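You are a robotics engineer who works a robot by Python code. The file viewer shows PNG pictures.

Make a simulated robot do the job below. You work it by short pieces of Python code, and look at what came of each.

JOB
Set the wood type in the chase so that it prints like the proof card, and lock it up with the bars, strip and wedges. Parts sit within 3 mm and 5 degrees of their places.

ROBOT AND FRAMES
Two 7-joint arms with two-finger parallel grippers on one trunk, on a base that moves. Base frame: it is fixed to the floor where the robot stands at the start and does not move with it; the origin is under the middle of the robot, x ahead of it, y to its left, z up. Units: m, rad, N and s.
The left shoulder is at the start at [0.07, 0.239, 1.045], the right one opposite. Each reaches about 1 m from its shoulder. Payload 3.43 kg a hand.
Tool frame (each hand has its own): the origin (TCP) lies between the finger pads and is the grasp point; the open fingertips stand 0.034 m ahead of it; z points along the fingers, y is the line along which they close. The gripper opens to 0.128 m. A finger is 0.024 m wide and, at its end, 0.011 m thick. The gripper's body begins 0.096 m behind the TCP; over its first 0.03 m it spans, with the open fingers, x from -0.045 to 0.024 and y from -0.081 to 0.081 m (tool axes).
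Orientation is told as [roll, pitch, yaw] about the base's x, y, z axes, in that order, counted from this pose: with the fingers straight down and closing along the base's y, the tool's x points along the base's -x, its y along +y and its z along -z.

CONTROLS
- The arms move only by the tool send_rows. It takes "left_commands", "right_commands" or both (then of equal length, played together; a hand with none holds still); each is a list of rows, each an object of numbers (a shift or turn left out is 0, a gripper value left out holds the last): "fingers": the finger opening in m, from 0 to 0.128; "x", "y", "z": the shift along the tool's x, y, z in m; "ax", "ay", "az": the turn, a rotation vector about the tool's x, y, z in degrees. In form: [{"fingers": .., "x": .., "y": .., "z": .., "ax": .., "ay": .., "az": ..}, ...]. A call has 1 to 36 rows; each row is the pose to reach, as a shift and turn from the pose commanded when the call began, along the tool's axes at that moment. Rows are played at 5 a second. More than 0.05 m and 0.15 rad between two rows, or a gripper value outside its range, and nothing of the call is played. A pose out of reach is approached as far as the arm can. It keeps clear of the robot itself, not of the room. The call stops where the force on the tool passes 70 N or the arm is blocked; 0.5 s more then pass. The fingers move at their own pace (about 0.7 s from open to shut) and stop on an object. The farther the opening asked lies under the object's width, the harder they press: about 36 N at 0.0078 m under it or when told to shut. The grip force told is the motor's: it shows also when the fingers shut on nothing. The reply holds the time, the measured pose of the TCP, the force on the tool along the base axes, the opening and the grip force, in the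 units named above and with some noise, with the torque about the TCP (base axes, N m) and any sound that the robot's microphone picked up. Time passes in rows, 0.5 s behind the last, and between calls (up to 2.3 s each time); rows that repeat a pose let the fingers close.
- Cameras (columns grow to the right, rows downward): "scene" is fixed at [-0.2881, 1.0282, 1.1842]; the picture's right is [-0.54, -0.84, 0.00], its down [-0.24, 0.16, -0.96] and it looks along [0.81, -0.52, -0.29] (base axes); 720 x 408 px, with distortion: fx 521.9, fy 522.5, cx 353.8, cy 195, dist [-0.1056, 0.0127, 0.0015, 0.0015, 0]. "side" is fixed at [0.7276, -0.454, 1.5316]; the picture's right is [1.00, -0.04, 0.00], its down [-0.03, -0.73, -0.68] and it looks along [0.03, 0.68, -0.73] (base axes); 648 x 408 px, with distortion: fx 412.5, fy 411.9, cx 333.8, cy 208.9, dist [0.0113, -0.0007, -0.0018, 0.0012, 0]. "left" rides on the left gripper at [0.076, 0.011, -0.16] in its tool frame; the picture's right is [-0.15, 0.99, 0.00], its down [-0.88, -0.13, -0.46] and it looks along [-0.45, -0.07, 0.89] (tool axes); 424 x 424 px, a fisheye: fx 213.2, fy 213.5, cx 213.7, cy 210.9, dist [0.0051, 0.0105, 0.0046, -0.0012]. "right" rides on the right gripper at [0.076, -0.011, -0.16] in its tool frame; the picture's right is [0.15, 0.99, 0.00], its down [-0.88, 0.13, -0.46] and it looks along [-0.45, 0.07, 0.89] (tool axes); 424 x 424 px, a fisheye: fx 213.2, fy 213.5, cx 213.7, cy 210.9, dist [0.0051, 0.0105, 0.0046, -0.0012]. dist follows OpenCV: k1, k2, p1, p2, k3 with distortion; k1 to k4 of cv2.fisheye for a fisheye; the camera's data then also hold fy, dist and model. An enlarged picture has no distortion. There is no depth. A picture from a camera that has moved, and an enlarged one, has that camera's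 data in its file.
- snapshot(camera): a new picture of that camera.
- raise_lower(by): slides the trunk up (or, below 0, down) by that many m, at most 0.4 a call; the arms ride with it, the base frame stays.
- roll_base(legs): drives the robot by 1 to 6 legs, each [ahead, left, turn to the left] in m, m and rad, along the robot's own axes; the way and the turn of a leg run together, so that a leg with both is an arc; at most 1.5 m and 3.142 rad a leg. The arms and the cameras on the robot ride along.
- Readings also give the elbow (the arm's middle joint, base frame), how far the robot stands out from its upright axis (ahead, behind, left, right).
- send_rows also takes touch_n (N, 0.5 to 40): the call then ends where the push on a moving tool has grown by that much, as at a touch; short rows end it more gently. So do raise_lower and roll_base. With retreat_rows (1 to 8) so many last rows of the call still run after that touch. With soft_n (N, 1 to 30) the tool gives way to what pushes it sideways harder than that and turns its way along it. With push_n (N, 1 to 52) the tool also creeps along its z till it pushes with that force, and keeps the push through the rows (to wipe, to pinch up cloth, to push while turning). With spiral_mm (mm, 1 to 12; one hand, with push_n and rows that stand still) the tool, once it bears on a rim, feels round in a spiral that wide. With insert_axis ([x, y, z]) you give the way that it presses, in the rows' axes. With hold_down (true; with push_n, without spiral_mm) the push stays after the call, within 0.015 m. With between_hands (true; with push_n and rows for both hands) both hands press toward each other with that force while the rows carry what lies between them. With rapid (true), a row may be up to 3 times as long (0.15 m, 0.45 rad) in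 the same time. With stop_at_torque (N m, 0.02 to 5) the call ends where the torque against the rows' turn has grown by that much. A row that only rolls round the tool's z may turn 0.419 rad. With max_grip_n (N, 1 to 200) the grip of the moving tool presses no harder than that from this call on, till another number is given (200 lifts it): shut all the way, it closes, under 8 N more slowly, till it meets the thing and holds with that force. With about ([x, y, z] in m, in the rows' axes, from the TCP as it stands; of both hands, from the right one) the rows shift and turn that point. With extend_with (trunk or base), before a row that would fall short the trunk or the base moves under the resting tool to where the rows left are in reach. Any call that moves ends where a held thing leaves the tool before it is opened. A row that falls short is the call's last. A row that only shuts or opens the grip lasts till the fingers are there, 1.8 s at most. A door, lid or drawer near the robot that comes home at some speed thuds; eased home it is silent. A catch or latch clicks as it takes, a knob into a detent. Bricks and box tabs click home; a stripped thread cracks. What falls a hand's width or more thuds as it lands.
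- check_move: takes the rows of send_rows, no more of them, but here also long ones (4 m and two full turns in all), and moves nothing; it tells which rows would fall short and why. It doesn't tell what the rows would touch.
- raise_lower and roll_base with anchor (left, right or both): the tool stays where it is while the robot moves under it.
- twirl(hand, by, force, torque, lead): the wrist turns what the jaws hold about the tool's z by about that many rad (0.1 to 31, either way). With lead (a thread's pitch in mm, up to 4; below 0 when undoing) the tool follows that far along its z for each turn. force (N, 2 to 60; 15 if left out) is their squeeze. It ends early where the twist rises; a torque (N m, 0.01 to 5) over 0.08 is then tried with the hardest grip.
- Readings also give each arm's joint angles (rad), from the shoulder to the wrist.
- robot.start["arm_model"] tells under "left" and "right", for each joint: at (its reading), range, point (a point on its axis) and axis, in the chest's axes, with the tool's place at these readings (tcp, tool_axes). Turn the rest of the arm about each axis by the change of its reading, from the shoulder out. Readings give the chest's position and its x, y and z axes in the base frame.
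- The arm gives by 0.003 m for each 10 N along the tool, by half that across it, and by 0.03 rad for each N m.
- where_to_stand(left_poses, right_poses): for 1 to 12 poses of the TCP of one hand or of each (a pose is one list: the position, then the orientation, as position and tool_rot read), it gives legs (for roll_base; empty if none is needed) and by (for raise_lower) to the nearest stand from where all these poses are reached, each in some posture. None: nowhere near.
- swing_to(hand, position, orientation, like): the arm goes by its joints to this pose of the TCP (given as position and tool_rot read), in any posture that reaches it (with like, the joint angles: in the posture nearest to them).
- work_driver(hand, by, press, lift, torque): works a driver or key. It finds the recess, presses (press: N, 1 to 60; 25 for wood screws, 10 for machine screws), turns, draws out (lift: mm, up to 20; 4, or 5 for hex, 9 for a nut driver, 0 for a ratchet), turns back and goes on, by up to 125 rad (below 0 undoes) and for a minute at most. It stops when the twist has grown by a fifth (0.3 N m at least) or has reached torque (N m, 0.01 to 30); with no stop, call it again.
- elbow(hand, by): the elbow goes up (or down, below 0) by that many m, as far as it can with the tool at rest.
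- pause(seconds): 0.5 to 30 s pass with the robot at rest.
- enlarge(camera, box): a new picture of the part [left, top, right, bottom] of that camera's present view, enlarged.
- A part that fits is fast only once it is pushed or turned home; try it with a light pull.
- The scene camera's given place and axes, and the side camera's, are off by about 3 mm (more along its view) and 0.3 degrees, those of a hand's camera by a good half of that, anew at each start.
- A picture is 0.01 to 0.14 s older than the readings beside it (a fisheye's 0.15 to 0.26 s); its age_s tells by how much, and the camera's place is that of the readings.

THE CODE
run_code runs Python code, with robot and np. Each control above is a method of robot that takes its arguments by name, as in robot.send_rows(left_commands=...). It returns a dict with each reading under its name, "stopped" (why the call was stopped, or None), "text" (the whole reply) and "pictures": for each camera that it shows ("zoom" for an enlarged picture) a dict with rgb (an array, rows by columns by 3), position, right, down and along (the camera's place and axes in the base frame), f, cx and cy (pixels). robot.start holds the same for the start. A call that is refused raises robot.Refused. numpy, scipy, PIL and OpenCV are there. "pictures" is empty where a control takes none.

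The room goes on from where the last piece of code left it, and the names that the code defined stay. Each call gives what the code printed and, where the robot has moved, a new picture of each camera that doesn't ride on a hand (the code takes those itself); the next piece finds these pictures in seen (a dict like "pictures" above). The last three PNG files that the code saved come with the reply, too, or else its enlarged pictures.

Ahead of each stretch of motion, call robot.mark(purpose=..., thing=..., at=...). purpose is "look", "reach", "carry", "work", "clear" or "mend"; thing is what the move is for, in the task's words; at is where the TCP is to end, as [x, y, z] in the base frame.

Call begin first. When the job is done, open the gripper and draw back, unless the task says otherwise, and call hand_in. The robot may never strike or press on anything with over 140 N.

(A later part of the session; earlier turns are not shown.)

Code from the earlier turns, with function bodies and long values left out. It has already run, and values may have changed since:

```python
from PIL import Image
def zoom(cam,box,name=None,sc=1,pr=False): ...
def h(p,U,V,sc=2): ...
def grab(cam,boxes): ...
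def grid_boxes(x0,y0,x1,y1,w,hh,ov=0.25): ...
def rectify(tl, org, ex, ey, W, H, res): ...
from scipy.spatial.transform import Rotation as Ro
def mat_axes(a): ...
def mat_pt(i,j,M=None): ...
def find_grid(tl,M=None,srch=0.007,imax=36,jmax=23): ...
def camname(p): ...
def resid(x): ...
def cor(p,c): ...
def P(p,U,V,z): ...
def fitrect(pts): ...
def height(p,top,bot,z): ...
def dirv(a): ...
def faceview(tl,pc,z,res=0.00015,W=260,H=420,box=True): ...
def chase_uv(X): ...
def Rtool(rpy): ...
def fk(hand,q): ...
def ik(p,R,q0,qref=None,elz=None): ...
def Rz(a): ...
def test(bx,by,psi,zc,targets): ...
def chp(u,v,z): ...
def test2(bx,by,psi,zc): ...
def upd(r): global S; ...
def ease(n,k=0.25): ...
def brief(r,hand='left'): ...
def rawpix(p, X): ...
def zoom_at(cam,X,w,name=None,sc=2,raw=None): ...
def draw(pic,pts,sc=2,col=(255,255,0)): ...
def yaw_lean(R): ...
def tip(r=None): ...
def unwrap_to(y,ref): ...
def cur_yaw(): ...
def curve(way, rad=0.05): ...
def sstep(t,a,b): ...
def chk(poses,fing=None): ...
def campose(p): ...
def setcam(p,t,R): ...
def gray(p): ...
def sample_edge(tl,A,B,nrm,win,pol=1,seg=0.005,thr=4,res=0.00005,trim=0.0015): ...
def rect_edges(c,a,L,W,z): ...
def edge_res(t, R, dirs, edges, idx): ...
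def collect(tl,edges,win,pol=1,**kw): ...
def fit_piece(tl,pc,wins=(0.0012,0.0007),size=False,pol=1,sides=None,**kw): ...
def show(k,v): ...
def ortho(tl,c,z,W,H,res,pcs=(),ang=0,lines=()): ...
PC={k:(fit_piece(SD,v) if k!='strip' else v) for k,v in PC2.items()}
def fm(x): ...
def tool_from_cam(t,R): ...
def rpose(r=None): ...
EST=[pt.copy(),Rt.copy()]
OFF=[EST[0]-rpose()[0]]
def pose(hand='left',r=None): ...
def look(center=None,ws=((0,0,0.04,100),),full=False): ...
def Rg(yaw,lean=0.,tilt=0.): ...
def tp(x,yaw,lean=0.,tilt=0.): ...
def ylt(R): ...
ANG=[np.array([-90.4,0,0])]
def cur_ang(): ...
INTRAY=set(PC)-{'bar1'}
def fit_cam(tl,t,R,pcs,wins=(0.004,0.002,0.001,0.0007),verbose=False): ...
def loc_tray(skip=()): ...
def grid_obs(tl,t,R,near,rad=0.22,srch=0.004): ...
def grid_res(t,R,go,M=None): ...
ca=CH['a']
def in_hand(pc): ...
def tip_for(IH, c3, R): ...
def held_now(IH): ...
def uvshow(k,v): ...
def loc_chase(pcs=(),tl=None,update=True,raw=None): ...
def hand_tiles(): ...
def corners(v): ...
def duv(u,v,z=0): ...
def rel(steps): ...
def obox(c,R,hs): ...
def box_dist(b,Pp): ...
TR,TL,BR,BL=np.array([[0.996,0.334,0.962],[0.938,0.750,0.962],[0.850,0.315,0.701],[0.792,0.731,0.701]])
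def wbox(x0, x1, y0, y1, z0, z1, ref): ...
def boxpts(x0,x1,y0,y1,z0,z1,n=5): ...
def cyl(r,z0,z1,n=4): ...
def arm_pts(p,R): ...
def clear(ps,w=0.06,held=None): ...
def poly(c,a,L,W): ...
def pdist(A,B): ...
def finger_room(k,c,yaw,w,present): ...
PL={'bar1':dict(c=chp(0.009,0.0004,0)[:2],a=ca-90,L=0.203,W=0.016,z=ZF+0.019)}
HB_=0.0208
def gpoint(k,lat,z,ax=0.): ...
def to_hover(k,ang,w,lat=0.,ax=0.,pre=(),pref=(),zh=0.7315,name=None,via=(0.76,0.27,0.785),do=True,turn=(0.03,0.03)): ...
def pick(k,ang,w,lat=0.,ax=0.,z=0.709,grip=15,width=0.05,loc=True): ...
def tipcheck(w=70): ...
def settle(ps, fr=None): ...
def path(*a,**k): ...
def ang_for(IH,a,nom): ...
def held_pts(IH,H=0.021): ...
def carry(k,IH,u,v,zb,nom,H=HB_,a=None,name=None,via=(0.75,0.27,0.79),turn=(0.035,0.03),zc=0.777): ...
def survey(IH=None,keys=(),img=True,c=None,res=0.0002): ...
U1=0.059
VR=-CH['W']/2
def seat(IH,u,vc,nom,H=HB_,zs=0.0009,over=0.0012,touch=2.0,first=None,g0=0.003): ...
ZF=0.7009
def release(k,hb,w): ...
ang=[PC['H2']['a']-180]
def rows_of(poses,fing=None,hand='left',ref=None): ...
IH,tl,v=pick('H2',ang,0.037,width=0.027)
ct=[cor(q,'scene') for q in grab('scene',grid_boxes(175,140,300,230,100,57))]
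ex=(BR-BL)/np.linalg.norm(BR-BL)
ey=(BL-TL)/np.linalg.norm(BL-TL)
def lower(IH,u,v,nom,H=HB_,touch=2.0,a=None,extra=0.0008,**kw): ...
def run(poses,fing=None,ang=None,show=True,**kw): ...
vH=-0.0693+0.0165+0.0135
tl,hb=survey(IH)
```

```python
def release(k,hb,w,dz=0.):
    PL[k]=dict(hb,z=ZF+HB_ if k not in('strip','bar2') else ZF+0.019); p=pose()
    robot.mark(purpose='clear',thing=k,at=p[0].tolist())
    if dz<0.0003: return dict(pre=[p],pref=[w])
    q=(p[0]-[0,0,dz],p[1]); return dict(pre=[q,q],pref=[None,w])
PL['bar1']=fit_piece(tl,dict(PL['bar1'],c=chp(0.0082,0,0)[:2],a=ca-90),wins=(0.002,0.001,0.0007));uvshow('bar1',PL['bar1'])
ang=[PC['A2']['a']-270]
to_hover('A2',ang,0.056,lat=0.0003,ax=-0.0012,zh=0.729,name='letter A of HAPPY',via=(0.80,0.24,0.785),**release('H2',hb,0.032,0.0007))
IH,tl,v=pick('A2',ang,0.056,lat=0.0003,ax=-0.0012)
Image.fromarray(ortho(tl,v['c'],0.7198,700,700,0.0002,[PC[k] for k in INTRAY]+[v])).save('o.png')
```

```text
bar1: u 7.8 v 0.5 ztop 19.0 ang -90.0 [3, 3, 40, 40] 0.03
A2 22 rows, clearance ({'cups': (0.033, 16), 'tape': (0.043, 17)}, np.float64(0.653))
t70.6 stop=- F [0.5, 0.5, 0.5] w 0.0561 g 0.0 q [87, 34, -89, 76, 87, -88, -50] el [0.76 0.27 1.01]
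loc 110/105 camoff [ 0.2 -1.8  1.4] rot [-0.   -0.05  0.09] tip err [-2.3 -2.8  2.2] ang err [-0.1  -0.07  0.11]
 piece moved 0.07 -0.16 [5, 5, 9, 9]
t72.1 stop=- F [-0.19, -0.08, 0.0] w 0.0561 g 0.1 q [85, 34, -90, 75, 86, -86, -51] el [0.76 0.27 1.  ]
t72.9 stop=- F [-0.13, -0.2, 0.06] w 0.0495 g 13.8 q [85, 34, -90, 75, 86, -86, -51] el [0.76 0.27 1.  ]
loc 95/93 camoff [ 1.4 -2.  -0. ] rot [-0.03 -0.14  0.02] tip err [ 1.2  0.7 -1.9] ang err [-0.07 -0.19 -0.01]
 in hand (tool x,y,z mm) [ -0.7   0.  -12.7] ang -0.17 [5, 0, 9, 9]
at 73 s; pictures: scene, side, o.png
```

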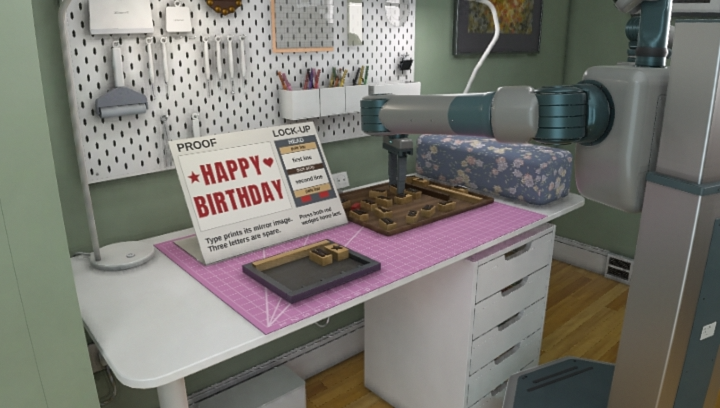

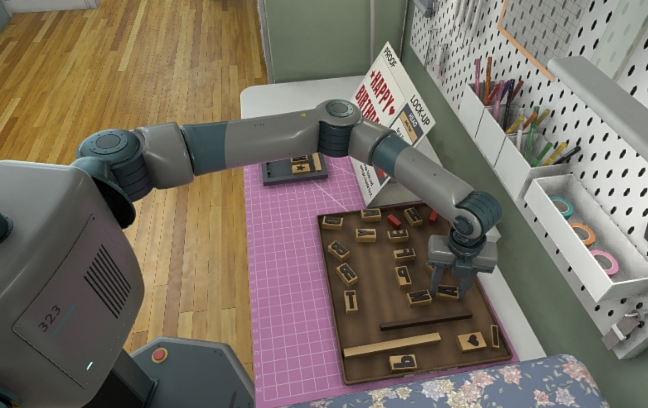

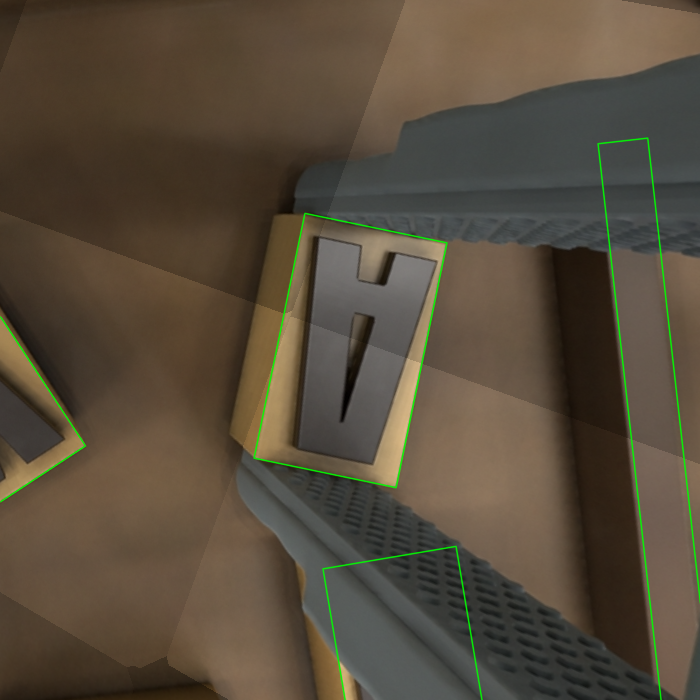

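```python
def left_face(k): return chase_uv(PL[k]['c'])[1]+PL[k]['W']/2
carry('A2',IH,U1,left_face('H2')+0.007+0.0145,0.014,[98],name='letter A of HAPPY')
tl,hb=survey(IH,['star','H2'],img=False)
uH=chase_uv(PL['H2']['c'])[0]
seat(IH,uH,VR+0.059+0.0145,[98],zs=0.0014,first=left_face('H2')+0.0145+0.003,touch=2.5)
PL['H2']['c']=chp(uH,VR+0.0455,0)[:2];PL['star']['c']=chp(chase_uv(PL['star']['c'])[0],VR+0.016,0)[:2]
tl,hb=survey(IH,['star','H2'])
```

```text
A2 31 rows, clearance ({'cups': (0.033, 0), 'tape': (0.043, 0)}, np.float64(0.653))
t79.3 stop=- F [-1.1, 0.9, -0.8] w 0.0494 g 13.7 q [87, 109, -96, 106, 88, -82, 105] el [0.32 0.55 1.04]
loc 47 pts med 0.13 camoff [-2.2 -1.8  2.6] rot [-0.07  0.2   0.07] tip err(u,v,z) [-2.9  3.1  3.1] ang err [ 0.48  0.18 -0.21] walls(head,foot,left,right) [(0.67, 3), (0.28, 12), (-0.15, 6), (-0.09, 13)]
  star: u 59.0 v -85.4 ztop 20.8 ang -0.0 [6, 6, 9, 9] 0.03
  H2: u 58.8 v -40.1 ztop 20.8 ang 0.0 [5, 5, 9, 9] 0.07
  held pred: u 56.1 v -1.8 ztop 37.9 ang -0.2 None 0
  held seen: u 56.4 v -1.8 ztop 37.9 ang -0.4 [5, 0, 9, 3] 0.05
 seat: stopped in row 11  of 12 F [1.3, 0.4, 0.0]
loc 51 pts med 0.13 camoff [-2.5 -2.7 -0.5] rot [-0.02  0.1   0.03] tip err(u,v,z) [-1.4 -0.  -1.9] ang err [-0.17 -0.12 -0.21] walls(head,foot,left,right) [(0.08, 4), (0.19, 11), None, (-0.02, 13)]
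  star: u 59.1 v -85.6 ztop 20.8 ang -0.0 [4, 6, 9, 9] 0.1
  H2: u 58.7 v -56.3 ztop 20.8 ang -0.2 [4, 5, 9, 0] 0.06
  held pred: u 58.8 v -27.9 ztop 20.5 ang -0.2 None 0
  held seen: u 59.2 v -27.7 ztop 20.5 ang 0.4 [5, 0, 5, 5] 0.17
at 82 s; pictures: scene, side, o.png
```

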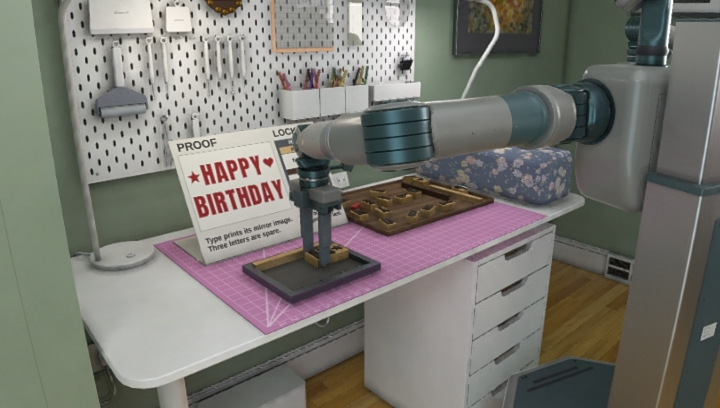

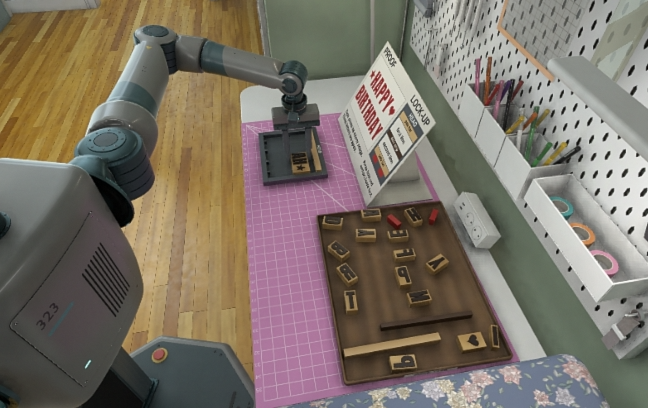

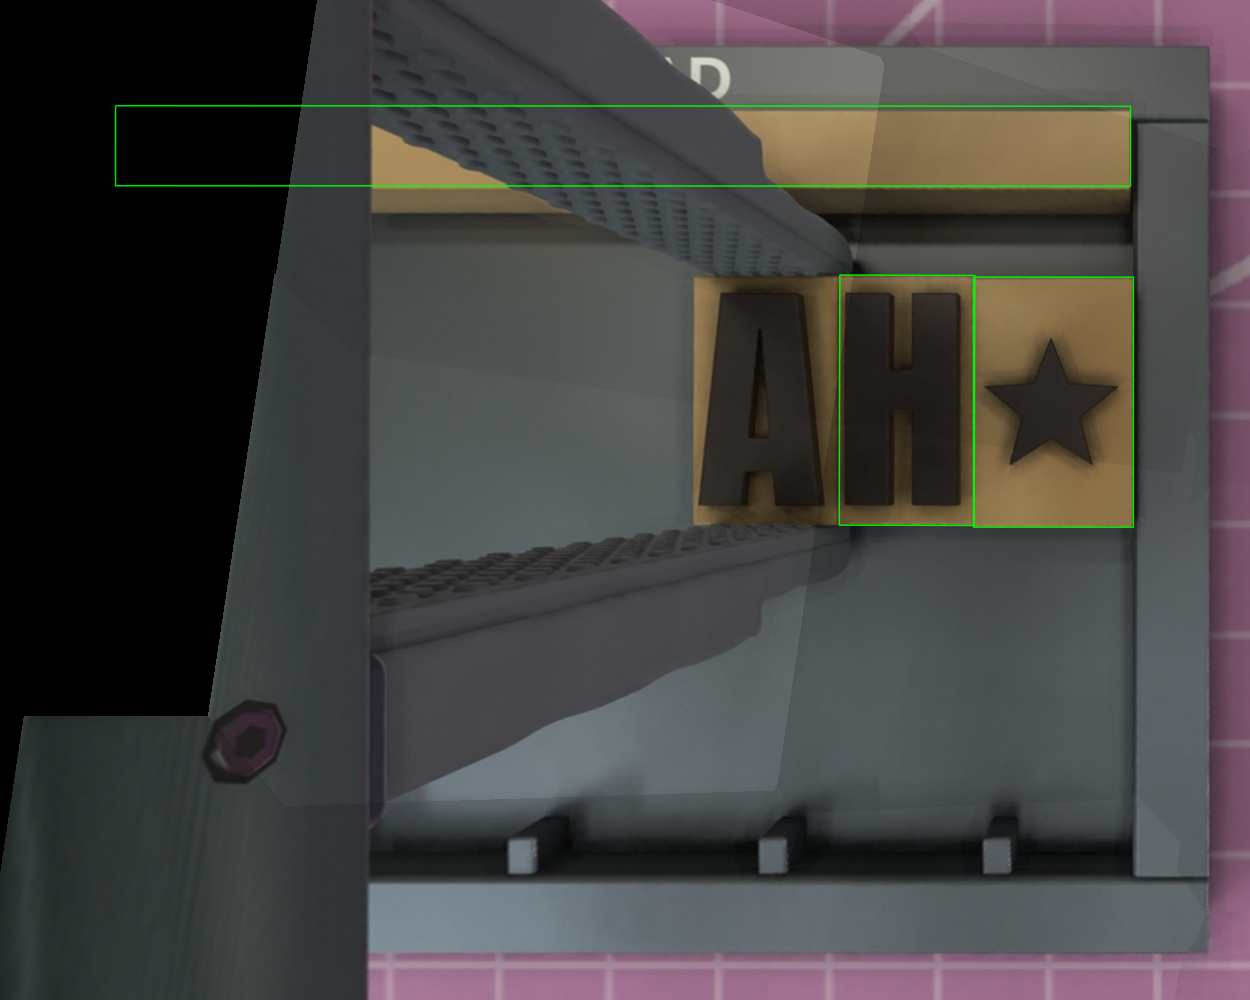

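```python
VR=-0.1017; VL=0.1021
def hover_fix(pcmd,k=0.35):
    # part of the error seen right after a long move dies away by itself
    EST[0]=EST[0]-k*(EST[0]-pcmd); OFF[0]=EST[0]-rpose()[0]
def pick(k,ang,w,lat=0.,ax=0.,z=0.709,grip=15,width=0.05,loc=True):
    if loc:
        pc=EST[0].copy(); tl=loc_tray(skip=(k,)); hover_fix(pc)
        if k!='strip':
            v=fit_piece(tl,PC[k]); d=np.linalg.norm(v['c']-PC[k]['c']); print(' piece moved',round(d*1000,2),round(v['a']-PC[k]['a'],2),v['n'])
            assert d<0.001
    g=gpoint(k,lat,z,ax); t0=tip(); n=max(3,int((t0[2]-z)/0.006))
    pts=[np.r_[g[:2],t0[2]-0.002]]+[np.r_[g[:2],t0[2]-0.002+(z-t0[2]+0.002)*s] for s in ease(n)]
    ps=[tp(q,*ang) for q in pts]
    r=run(ps+[ps[-1]],ang=ang,touch_n=4); assert not r['stopped']
    r=run([pose()],0.0,max_grip_n=grip); assert abs(r['left_grip_width']-width)<0.003
    INTRAY.discard(k); tl=loc_tray()
    v=fit_piece(tl,dict(PC[k],c=PC[k]['c']+dirv(ang[0]+90)[:2]*((tip()[:2]-PC[k]['c'])@dirv(ang[0]+90)[:2])),wins=(0.0015,0.001,0.0007))
    IH=in_hand(v); print(' in hand (tool x,y,z mm)',(IH['o']*1000).round(1),'ang',round(v['a']-PC[k]['a'],2),v['n'])
    return IH,tl,v
def set_letter(k,IH,prev,nom,u,name,zb=0.014,gap=0.008,via=(0.75,0.27,0.79)):
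    W=PC[k]['W']
    carry(k,IH,u,left_face(prev)+gap+W/2,zb,[nom] if np.isscalar(nom) else nom,name=name,via=via)
    pc=EST[0].copy(); tl,hb=survey(IH,img=False); hover_fix(pc)
    r=seat(IH,u,left_face(prev)+W/2,[nom] if np.isscalar(nom) else nom,zs=0.0012,touch=2.5,over=0.0014)
    tl,hb=survey(IH); print('  gap to',prev,round((chase_uv(hb['c'])[1]-W/2-left_face(prev))*1000,2))
    return tl,hb
hbA=dict(hb,a=ca)
ang=[PC['P1']['a']-90]
to_hover('P1',ang,0.058,lat=0.0017,name='first letter P of HAPPY',**release('A2',hbA,0.055))
IH,tl,v=pick('P1',ang,0.058,lat=0.0017)
tl,hb=set_letter('P1',IH,'A2',-82,U1,'first letter P of HAPPY')
```

```text
P1 19 rows, clearance ({}, np.float64(0.555))
t86.3 stop=- F [0.3, -0.7, 0.6] w 0.0576 g 0.1 q [85, 47, -88, 99, 87, -89, 68] el [0.72 0.36 1.01]
loc 233/241 camoff [-1.9 -0.2  2.1] rot [0.04 0.06 0.07] tip err [1.1 0.  4.7] ang err [-0.09 -0.04  0.16]
 piece moved 0.13 -0.09 [5, 5, 4, 9]
t88.0 stop=- F [-0.1, -1.1, -0.5] w 0.0576 g 0.1 q [84, 47, -90, 98, 85, -86, 68] el [0.72 0.36 1.  ]
t88.8 stop=- F [-0.08, -0.17, 0.07] w 0.0496 g 12.5 q [84, 47, -90, 98, 85, -86, 68] el [0.72 0.36 1.  ]
loc 211/216 camoff [-1.9 -0.4  0.3] rot [ 0.11 -0.02  0.09] tip err [ 1.7 -0.5 -0.8] ang err [-0.09 -0.13  0.25]
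 in hand (tool x,y,z mm) [ -0.4  -0.1 -11.6] ang 0.36 [2, 4, 4, 9]
P1 19 rows, clearance ({}, np.float64(0.556))
t92.8 stop=- F [0.7, 0.9, -0.8] w 0.0496 g 12.6 q [87, 109, -95, 104, 89, -82, -78] el [0.32 0.55 1.04]
loc 36 pts med 0.09 camoff [ 2.9 -1.7  2.2] rot [0.09 0.17 0.07] tip err(u,v,z) [-2.   1.2  2.3] ang err [-0.03  0.26 -0.12] walls(head,foot,left,right) [(0.32, 2), (-0.01, 12), (0.11, 13), None]
  held pred: u 57.0 v 9.5 ztop 37.1 ang -0.1 None 0
  held seen: u 56.7 v 9.4 ztop 37.1 ang 0.1 [0, 5, 6, 9] 0.06
 seat: no stop of 8 F [0.8, 2.1, 1.4]
loc 32 pts med 0.06 camoff [ 1.9  0.  -1.2] rot [ 0.14  0.02 -0.  ] tip err(u,v,z) [-0.2  0.9 -1.6] ang err [ 0.1   0.14 -0.06] walls(head,foot,left,right) [(0.6, 3), (-0.07, 14), (0.1, 13), None]
  held pred: u 58.8 v -0.3 ztop 20.4 ang -0.1 None 0
  held seen: u 58.5 v -0.3 ztop 20.4 ang -0.0 [0, 5, 9, 8] 0.11
  gap to A2 -0.56
at 95 s; pictures: scene, side, o.png
```

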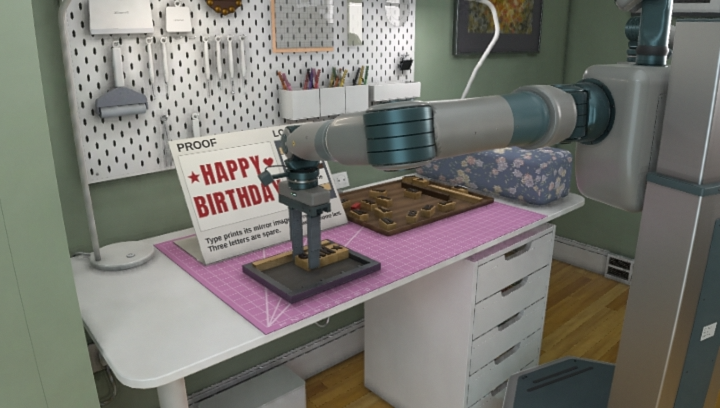

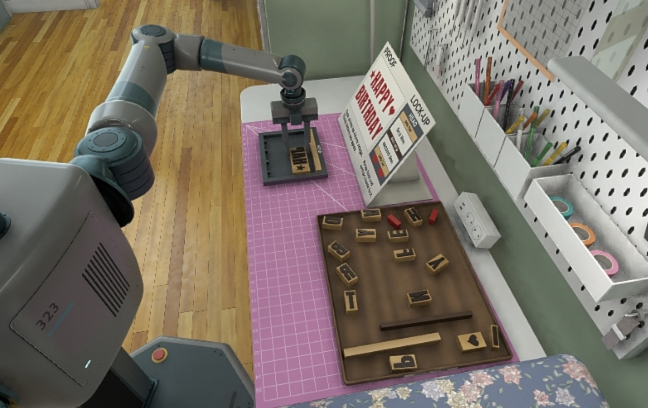

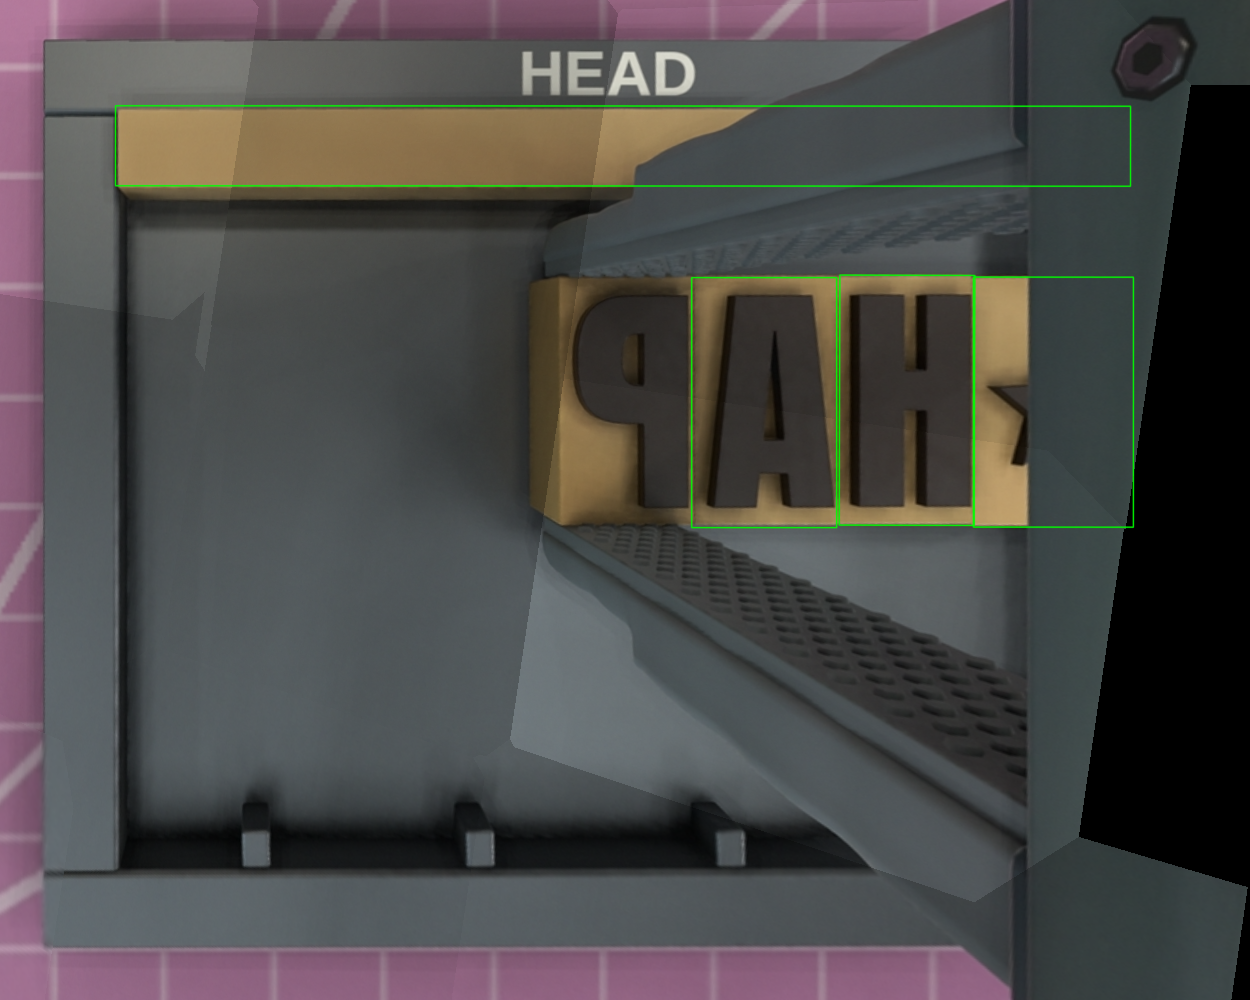

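```python
ang=[PC['P2']['a']-90]
to_hover('P2',ang,0.058,lat=0.002,name='second letter P of HAPPY',via=(0.76,0.22,0.785),**release('P1',dict(hb,a=ca),0.055))
IH,tl,v=pick('P2',ang,0.058,lat=0.002)
tl,hb=set_letter('P2',IH,'P1',-82,U1,'second letter P of HAPPY',via=(0.75,0.22,0.79))
```

```text
P2 23 rows, clearance ({'cover': (0.045, 19)}, np.float64(0.578))
t100.1 stop=- F [0.1, -0.1, 0.2] w 0.0578 g 0.2 q [86, 24, -89, 94, 86, -89, -8] el [0.78 0.2  1.01]
loc 123/119 camoff [-0.1 -2.3 -0.6] rot [ 0.06 -0.14  0.01] tip err [-2.  -1.7  2.5] ang err [-0.05 -0.3   0.16]
 piece moved 0.2 0.04 [5, 5, 7, 9]
t102.0 stop=- F [1.2, -0.3, 0.1] w 0.0578 g 0.1 q [85, 24, -91, 94, 85, -87, -9] el [0.78 0.2  1.  ]
t103.4 stop=- F [0.15, -0.04, 0.06] w 0.049 g 13.8 q [85, 24, -91, 93, 85, -87, -9] el [0.78 0.2  1.  ]
loc 121/117 camoff [ 0.3 -0.6  0.6] rot [ 0.04 -0.16  0.05] tip err [0.6 1.2 0.9] ang err [ 0.09 -0.09 -0.38]
 in hand (tool x,y,z mm) [-2.7 -0.2 -9.9] ang -0.35 [1, 1, 1, 9]
P2 23 rows, clearance ({'cover': (0.046, 0)}, np.float64(0.578))
t108.9 stop=- F [0.1, -0.9, -0.1] w 0.049 g 13.8 q [86, 110, -94, 100, 90, -82, -81] el [0.32 0.55 1.05]
loc 33 pts med 0.10 camoff [ 2.3 -0.5 -1.1] rot [0.16 0.16 0.08] tip err(u,v,z) [ 1.7 -1.3 -1.2] ang err [-0.06  0.29  0.32] walls(head,foot,left,right) [(0.46, 2), (0.02, 9), (0.28, 12), None]
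  held pred: u 60.6 v 33.4 ztop 33.6 ang 0.3 None 0
  held seen: u 61.0 v 33.5 ztop 33.6 ang 0.5 [4, 0, 8, 8] 0.08
 seat: stopped in row 8 ( of 8 F [-1.0, 2.2, 0.6]
loc 37 pts med 0.10 camoff [ 1.9 -1.2  0.1] rot [ 0.15 -0.02  0.1 ] tip err(u,v,z) [ 1.2 -2.3 -2. ] ang err [ 0.02  0.01 -0.04] walls(head,foot,left,right) [(0.66, 2), (-0.02, 12), (0.23, 13), None]
  held pred: u 59.9 v 26.5 ztop 21.8 ang -0.0 None 0
  held seen: u 59.5 v 26.4 ztop 21.8 ang 0.0 [0, 3, 9, 9] 0.03
  gap to P1 -0.33
at 111 s; pictures: scene, side, o.png
```

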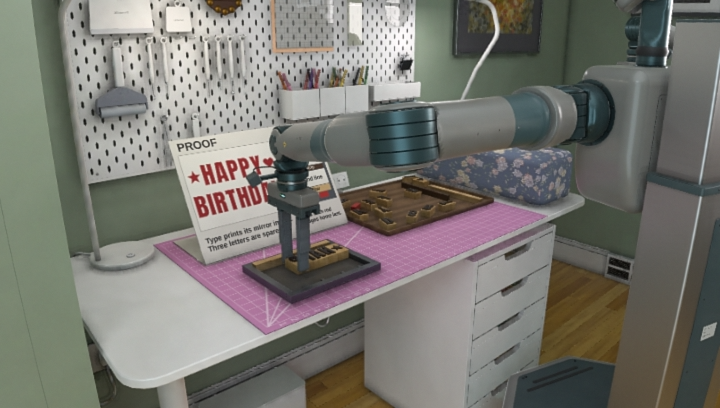

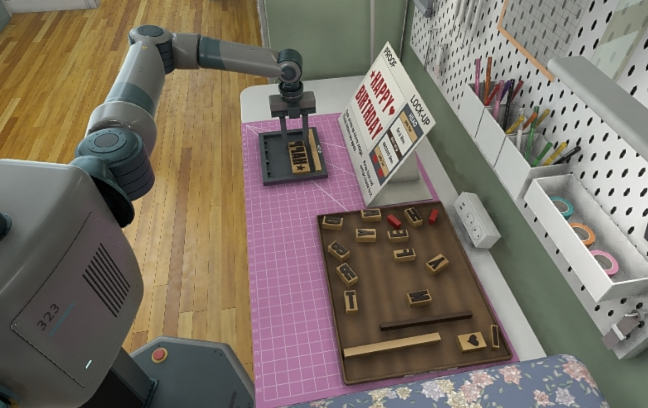

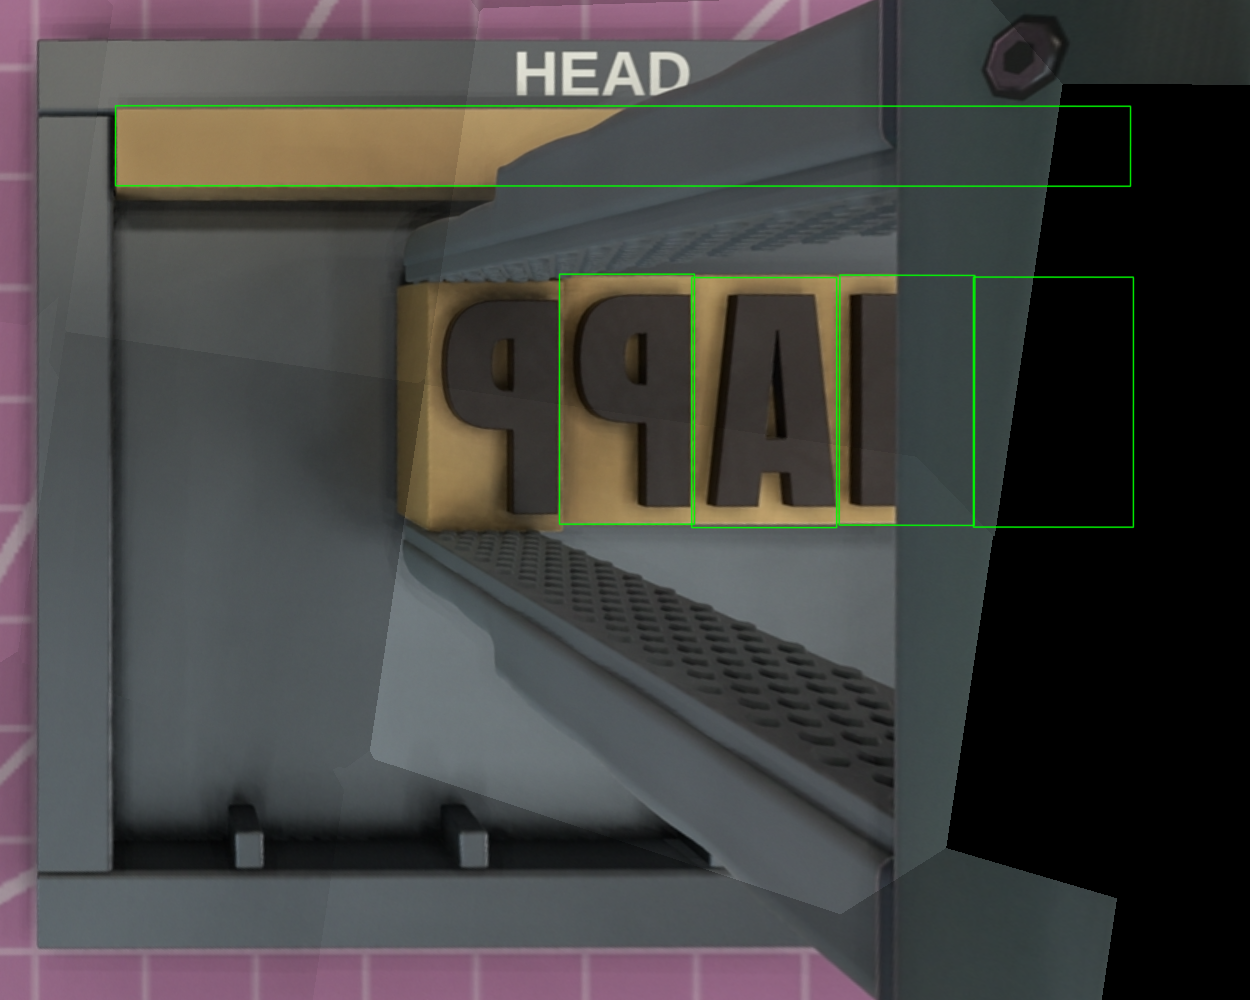

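```python
ang=[PC['Y1']['a']-90]
to_hover('Y1',ang,0.058,lat=0.0015,name='letter Y of HAPPY',via=(0.76,0.33,0.785),**release('P2',dict(hb,a=ca),0.055,0.0008))
IH,tl,v=pick('Y1',ang,0.058,lat=0.0015)
tl,hb=set_letter('Y1',IH,'P2',-82,U1,'letter Y of HAPPY',via=(0.75,0.33,0.79))
```

```text
Y1 29 rows, clearance ({}, np.float64(0.542))
t118.1 stop=- F [-0.4, 0.3, -0.4] w 0.0581 g 0.0 q [82, 67, -86, 113, 86, -88, 142] el [0.62 0.47 1.01]
loc 142/160 camoff [-3.3 -2.2 -0.2] rot [0.15 0.11 0.05] tip err [-1.3 -0.1 -0. ] ang err [ 0.27 -0.03 -0.2 ]
 piece moved 0.14 0.22 [5, 5, 9, 9]
t119.6 stop=- F [0.0, 0.4, 0.7] w 0.0581 g 0.2 q [80, 67, -87, 112, 84, -86, 142] el [0.62 0.47 1.01]
t120.6 stop=- F [0.07, -0.16, 0.01] w 0.0493 g 14.0 q [80, 67, -87, 112, 84, -86, 142] el [0.62 0.47 1.01]
loc 136/150 camoff [-2.8 -2.7 -0.1] rot [ 0.06 -0.01  0.04] tip err [-0.2  0.2  0.3] ang err [0.2  0.1  0.32]
 in hand (tool x,y,z mm) [ -1.4   0.3 -10.5] ang 0.24 [0, 5, 9, 9]
Y1 27 rows, clearance ({}, np.float64(0.569))
t126.3 stop=- F [-0.3, 0.5, -0.5] w 0.0493 g 13.5 q [84, 109, -94, 95, 92, -80, -87] el [0.32 0.55 1.04]
loc 31 pts med 0.09 camoff [ 3.3 -2.4  0.5] rot [0.42 0.24 0.16] tip err(u,v,z) [-2.7  0.4 -3.4] ang err [0.05 0.07 0.06] walls(head,foot,left,right) [(0.13, 2), (0.08, 9), (0.37, 13), None]
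  held pred: u 56.3 v 62.3 ztop 31.4 ang 0.1 None 0
  held seen: u 56.4 v 62.2 ztop 31.4 ang 0.0 [0, 5, 9, 9] 0.04
 seat: stopped in row 8 ( of 8 F [0.0, 0.6, 2.0]
loc 34 pts med 0.11 camoff [ 2.7 -2.2 -0.4] rot [0.18 0.05 0.07] tip err(u,v,z) [-1.4 -0.7 -2.7] ang err [-0.19 -0.1   0.06] walls(head,foot,left,right) [(0.61, 3), (-0.01, 9), (0.38, 13), None]
  held pred: u 58.6 v 53.9 ztop 20.4 ang 0.1 None 0
  held seen: u 58.7 v 53.9 ztop 20.4 ang 0.0 [0, 5, 9, 9] 0.06
  gap to P2 0.04
at 128 s; pictures: scene, side, o.png
```

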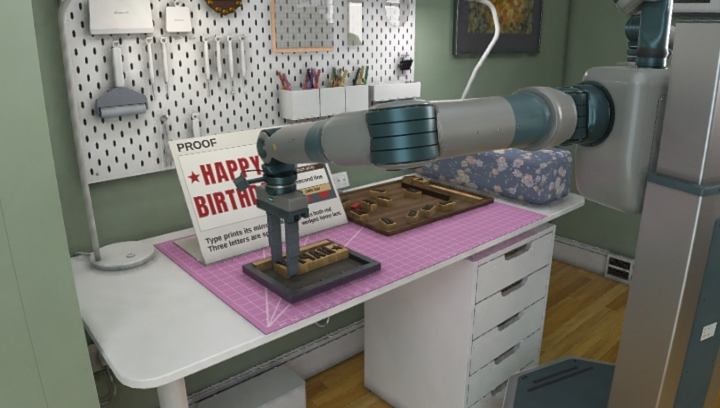

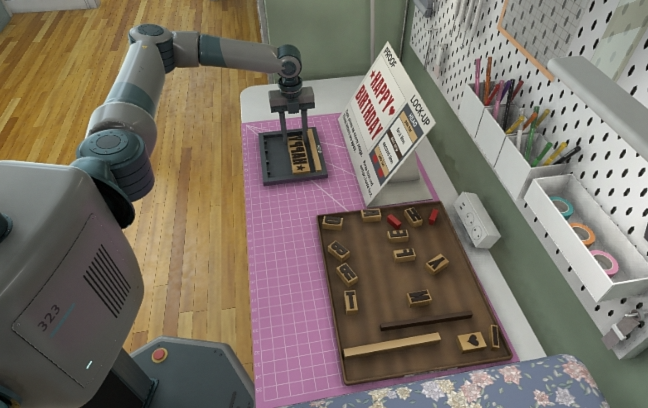

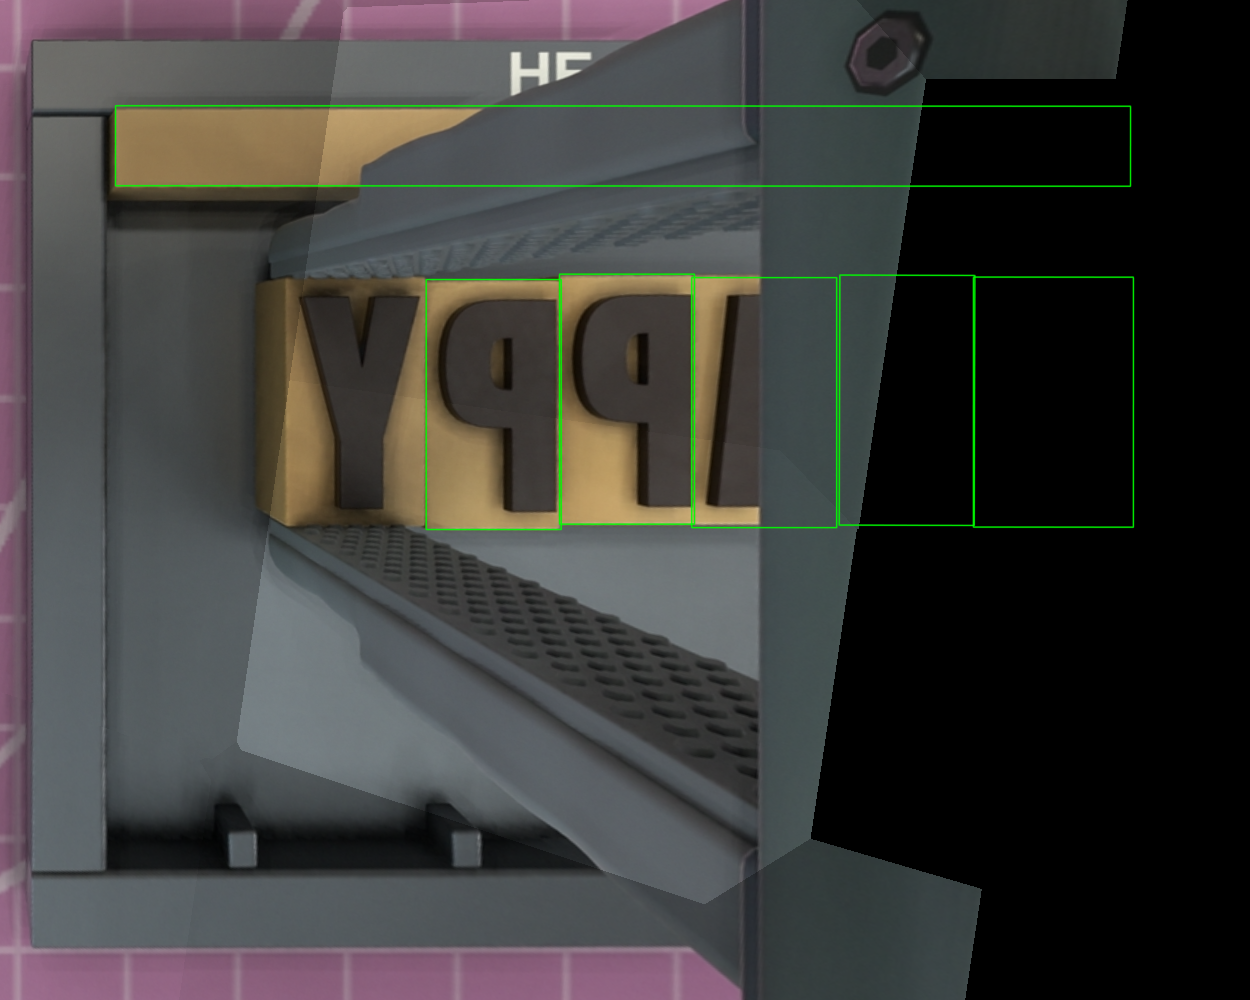

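```python
ang=[PC['heart']['a']-90]
to_hover('heart',ang,0.056,lat=0.001,ax=-0.0009,zh=0.729,name='heart block',via=(0.78,0.24,0.785),**release('Y1',dict(hb,a=ca),0.055))
IH,tl,v=pick('heart',ang,0.056,lat=0.001,ax=-0.0009,z=0.7105)
show('I',fit_piece([cor(zoom_at('side',np.r_[PC['I']['c'],0.72],108),'side')],PC['I']));show('I0',PC['I'])
carry('heart',IH,U1,left_face('Y1')+0.016+0.007,0.0195,[-82],name='heart block',via=(0.76,0.24,0.79))
pc=EST[0].copy(); tl,hb=survey(IH); hover_fix(pc)
```

```text
heart 25 rows, clearance ({'tape': (0.037, 23)}, np.float64(0.702))
t134.0 stop=- F [0.3, -0.4, -0.9] w 0.0552 g 0.1 q [84, 18, -84, 60, 83, -91, -32] el [0.79 0.15 1.  ]
loc 77/72 camoff [-0.5 -1.5  0.7] rot [0.08 0.02 0.05] tip err [-1.4 -1.9  0.4] ang err [-0.17 -0.03 -0.09]
 piece moved 0.05 -0.02 [6, 6, 9, 9]
t136.1 stop=- F [0.3, -0.6, -0.1] w 0.0552 g 0.2 q [83, 18, -85, 60, 82, -89, -32] el [0.79 0.16 0.99]
t137.0 stop=- F [-0.02, 0.04, 0.02] w 0.0494 g 13.2 q [83, 18, -84, 60, 82, -89, -32] el [0.79 0.15 0.99]
loc 72/70 camoff [-0.1 -3.1  0.3] rot [ 0.33 -0.39  0.06] tip err [-1.7  0.3  1.2] ang err [ 0.39 -0.24 -0.06]
 in hand (tool x,y,z mm) [-1.5 -0.4 -8.2] ang 0.08 [6, 0, 9, 9]
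I [ 1.0777 -0.0797] 77.5 50.0 13.0 [0, 2, 3, 6] 0.04
I0 [ 1.0776 -0.0797] 77.5 50.0 13.0 [2, 2, 9, 9] 0.02
heart 25 rows, clearance ({'tape': (0.04, 0)}, np.float64(0.7))
t143.0 stop=- F [-0.4, 0.2, 0.2] w 0.0493 g 13.3 q [83, 109, -92, 91, 92, -82, -91] el [0.32 0.55 1.05]
loc 29 pts med 0.09 camoff [ 3.4  0.3 -0. ] rot [0.18 0.07 0.08] tip err(u,v,z) [-0.5  0.4 -2.6] ang err [-0.18  0.26  0.29] walls(head,foot,left,right) [(0.28, 3), (0.06, 7), (0.55, 10), None]
  held pred: u 58.5 v 91.4 ztop 37.7 ang 0.3 None 0
  held seen: u 58.6 v 91.3 ztop 37.7 ang 0.3 [6, 2, 0, 9] 0.11
at 143 s; pictures: scene, side, o.png
```

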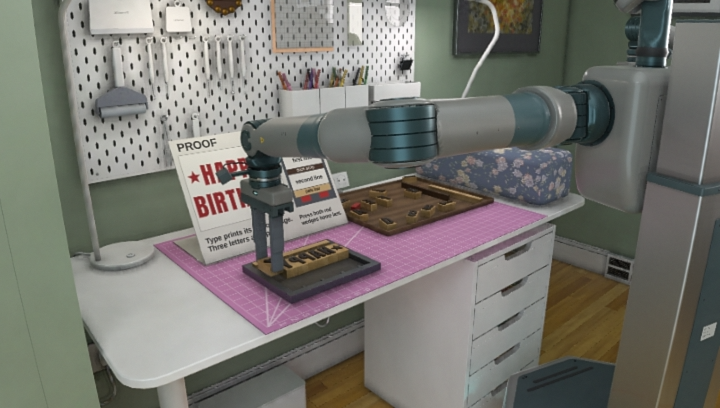

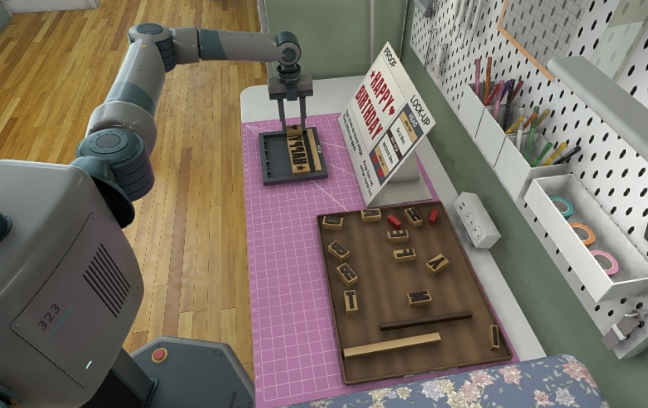

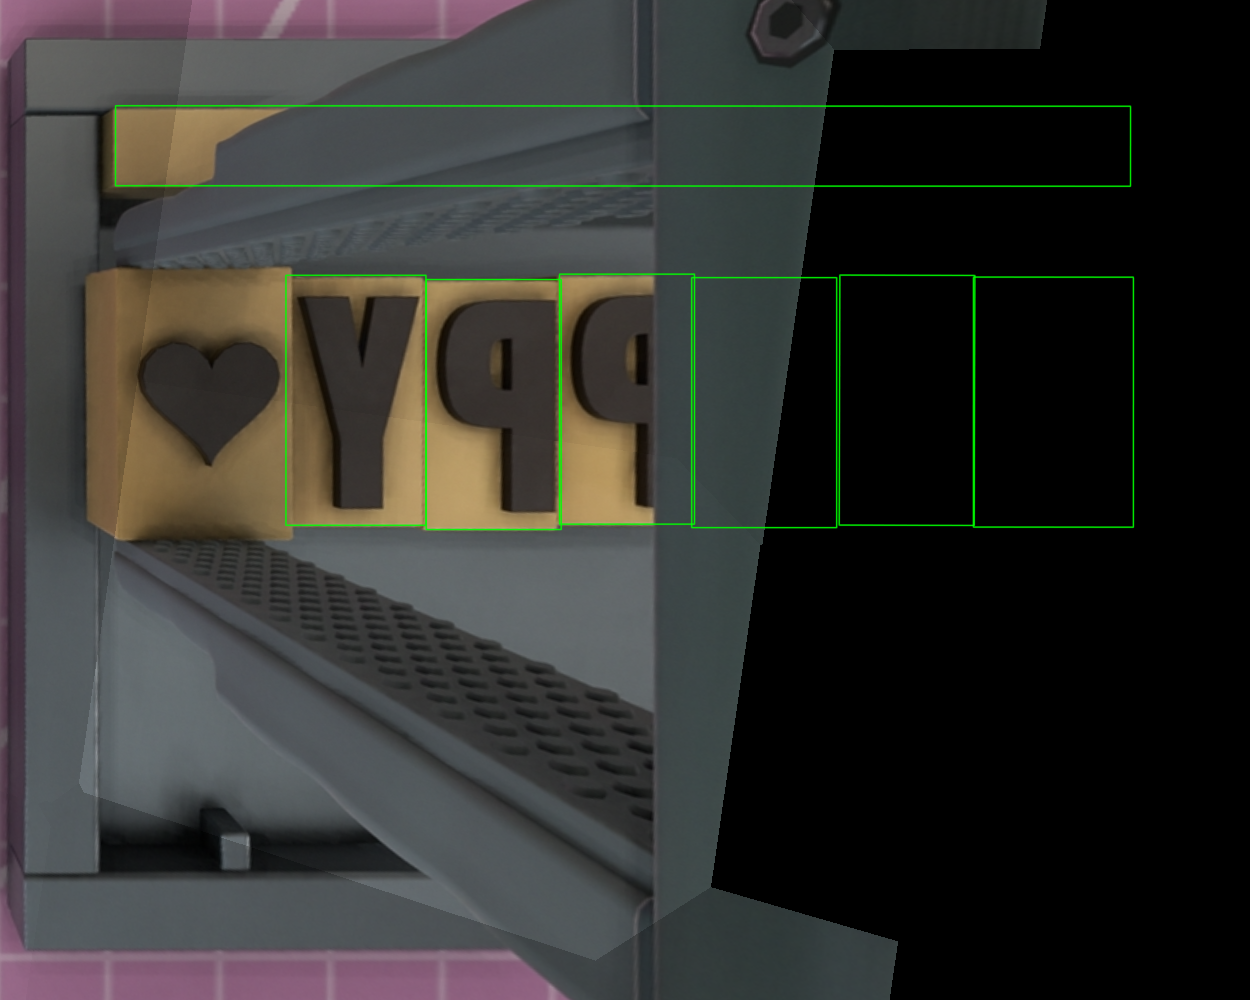

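```python
def last_in(IH,u,vc,nom,H=HB_):
    ang=ang_for(IH,ca,nom); R=Rg(*ang); v0=chase_uv(held_now(IH)['c'])[1]
    pts=[(u,(v0+vc)/2,0.0165),(u,vc+0.0012,0.0158),(u,vc+0.0005,0.0152),(u,vc+0.0005,0.0125),(u,vc+0.0006,0.0085),(u,vc+0.0008,0.0045),(u,vc+0.0008,0.0018),(u,vc+0.0008,0.0002)]
    ps=[tp(tip_for(IH,chp(a,b,ZF+H+z),R),*ang) for a,b,z in pts]
    r=run(ps+[ps[-1]],ang=ang,touch_n=3.5)
    if r['stopped']: EST[1]=R
last_in(IH,U1,left_face('Y1')+0.016,[-82])
tl,hb=survey(IH)
```

```text
t145.0 stop=- F [0.5, 1.4, -0.1] w 0.0493 g 13.6 q [83, 109, -94, 92, 92, -78, -90] el [0.32 0.55 1.05]
loc 29 pts med 0.11 camoff [ 1.8 -1.   1.7] rot [0.13 0.09 0.09] tip err(u,v,z) [-0.5 -0.9  1.2] ang err [ 0.23  0.14 -0.19] walls(head,foot,left,right) [(0.51, 3), (0.07, 7), (0.49, 13), None]
  held pred: u 58.5 v 83.7 ztop 22.2 ang -0.2 None 0
  held seen: u 58.6 v 83.7 ztop 22.2 ang -0.3 [6, 0, 9, 9] 0.06
at 145 s; pictures: scene, side, o.png
```

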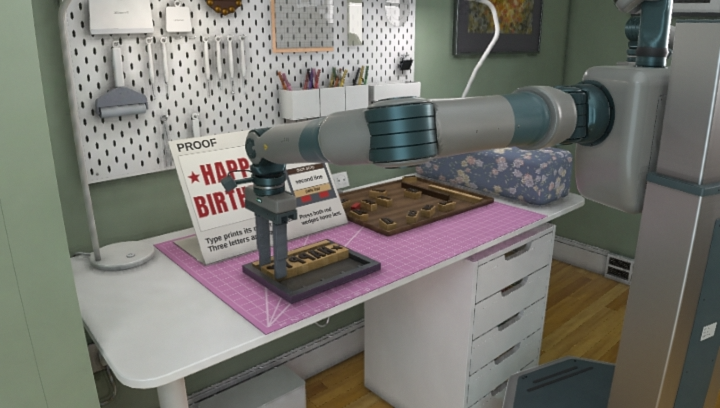

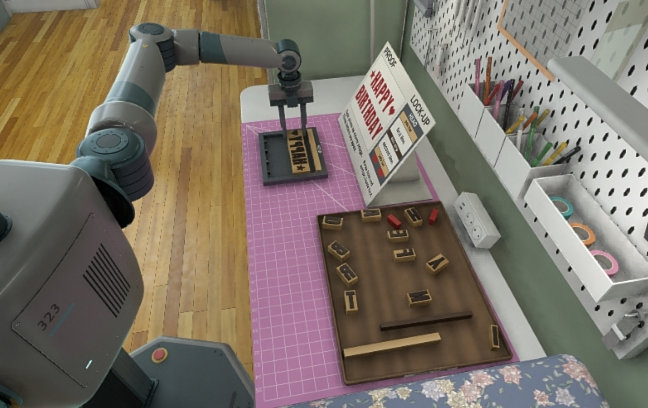

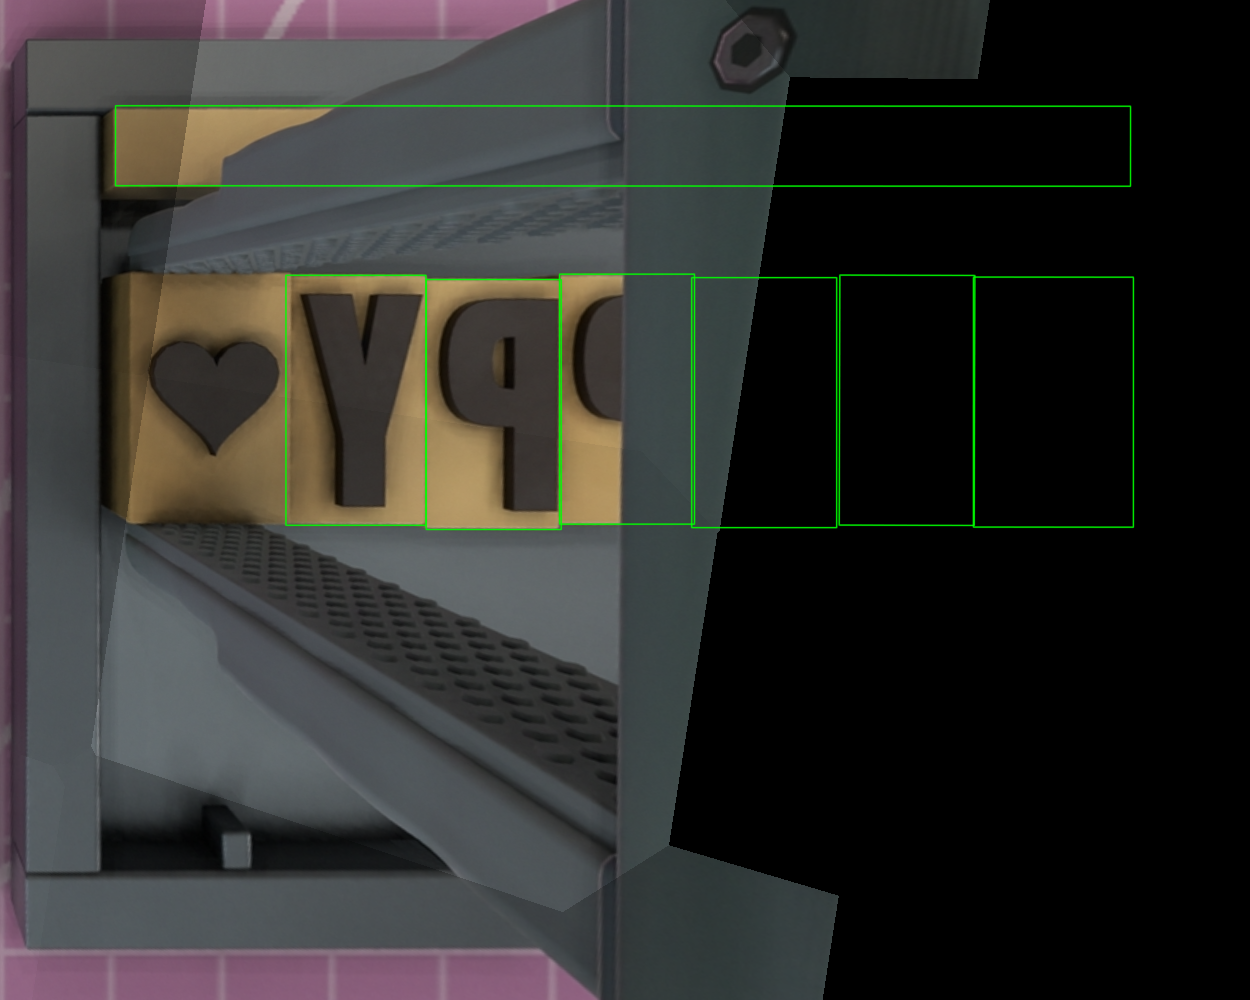

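```python
ang=[PC['strip']['a']]
to_hover('strip',ang,0.020,zh=0.731,name='dark strip',via=(0.78,0.24,0.785),**release('heart',dict(hb,a=ca),0.055,0.0012))
pc=EST[0].copy(); tl=loc_tray(); hover_fix(pc)
v=fit_piece(tl,PC['strip'],pol=0,thr=1.5,size=True); show('strip',v); show('was',PC['strip'])
Image.fromarray(ortho(tl,PC['strip']['c'],0.718,1500,400,0.00015,[v],ang=PC['strip']['a']+90)).save('o.png')
e1=zoom_at('side',chp(0.078,0,0.72),108,'e1.png')
```

```text
strip 25 rows, clearance ({}, np.float64(0.609))
t151.1 stop=- F [0.2, -0.2, -0.1] w 0.0201 g 0.1 q [84, 32, -84, 87, 85, -92, 70] el [0.76 0.26 1.  ]
loc 146/142 camoff [-2.2  1.   0. ] rot [0.01 0.06 0.08] tip err [-0.5  1.1  3.8] ang err [-0.38 -0.13 -0.19]
strip [ 0.9448 -0.0337] 6.4 202.9 10.4 [1, 1, 38, 34] 0.03
was [ 0.9447 -0.0342] 6.5 203.0 10.0 [0, 1, 2, 40] 0.01
at 151 s; pictures: scene, side, o.png, e1.png
```

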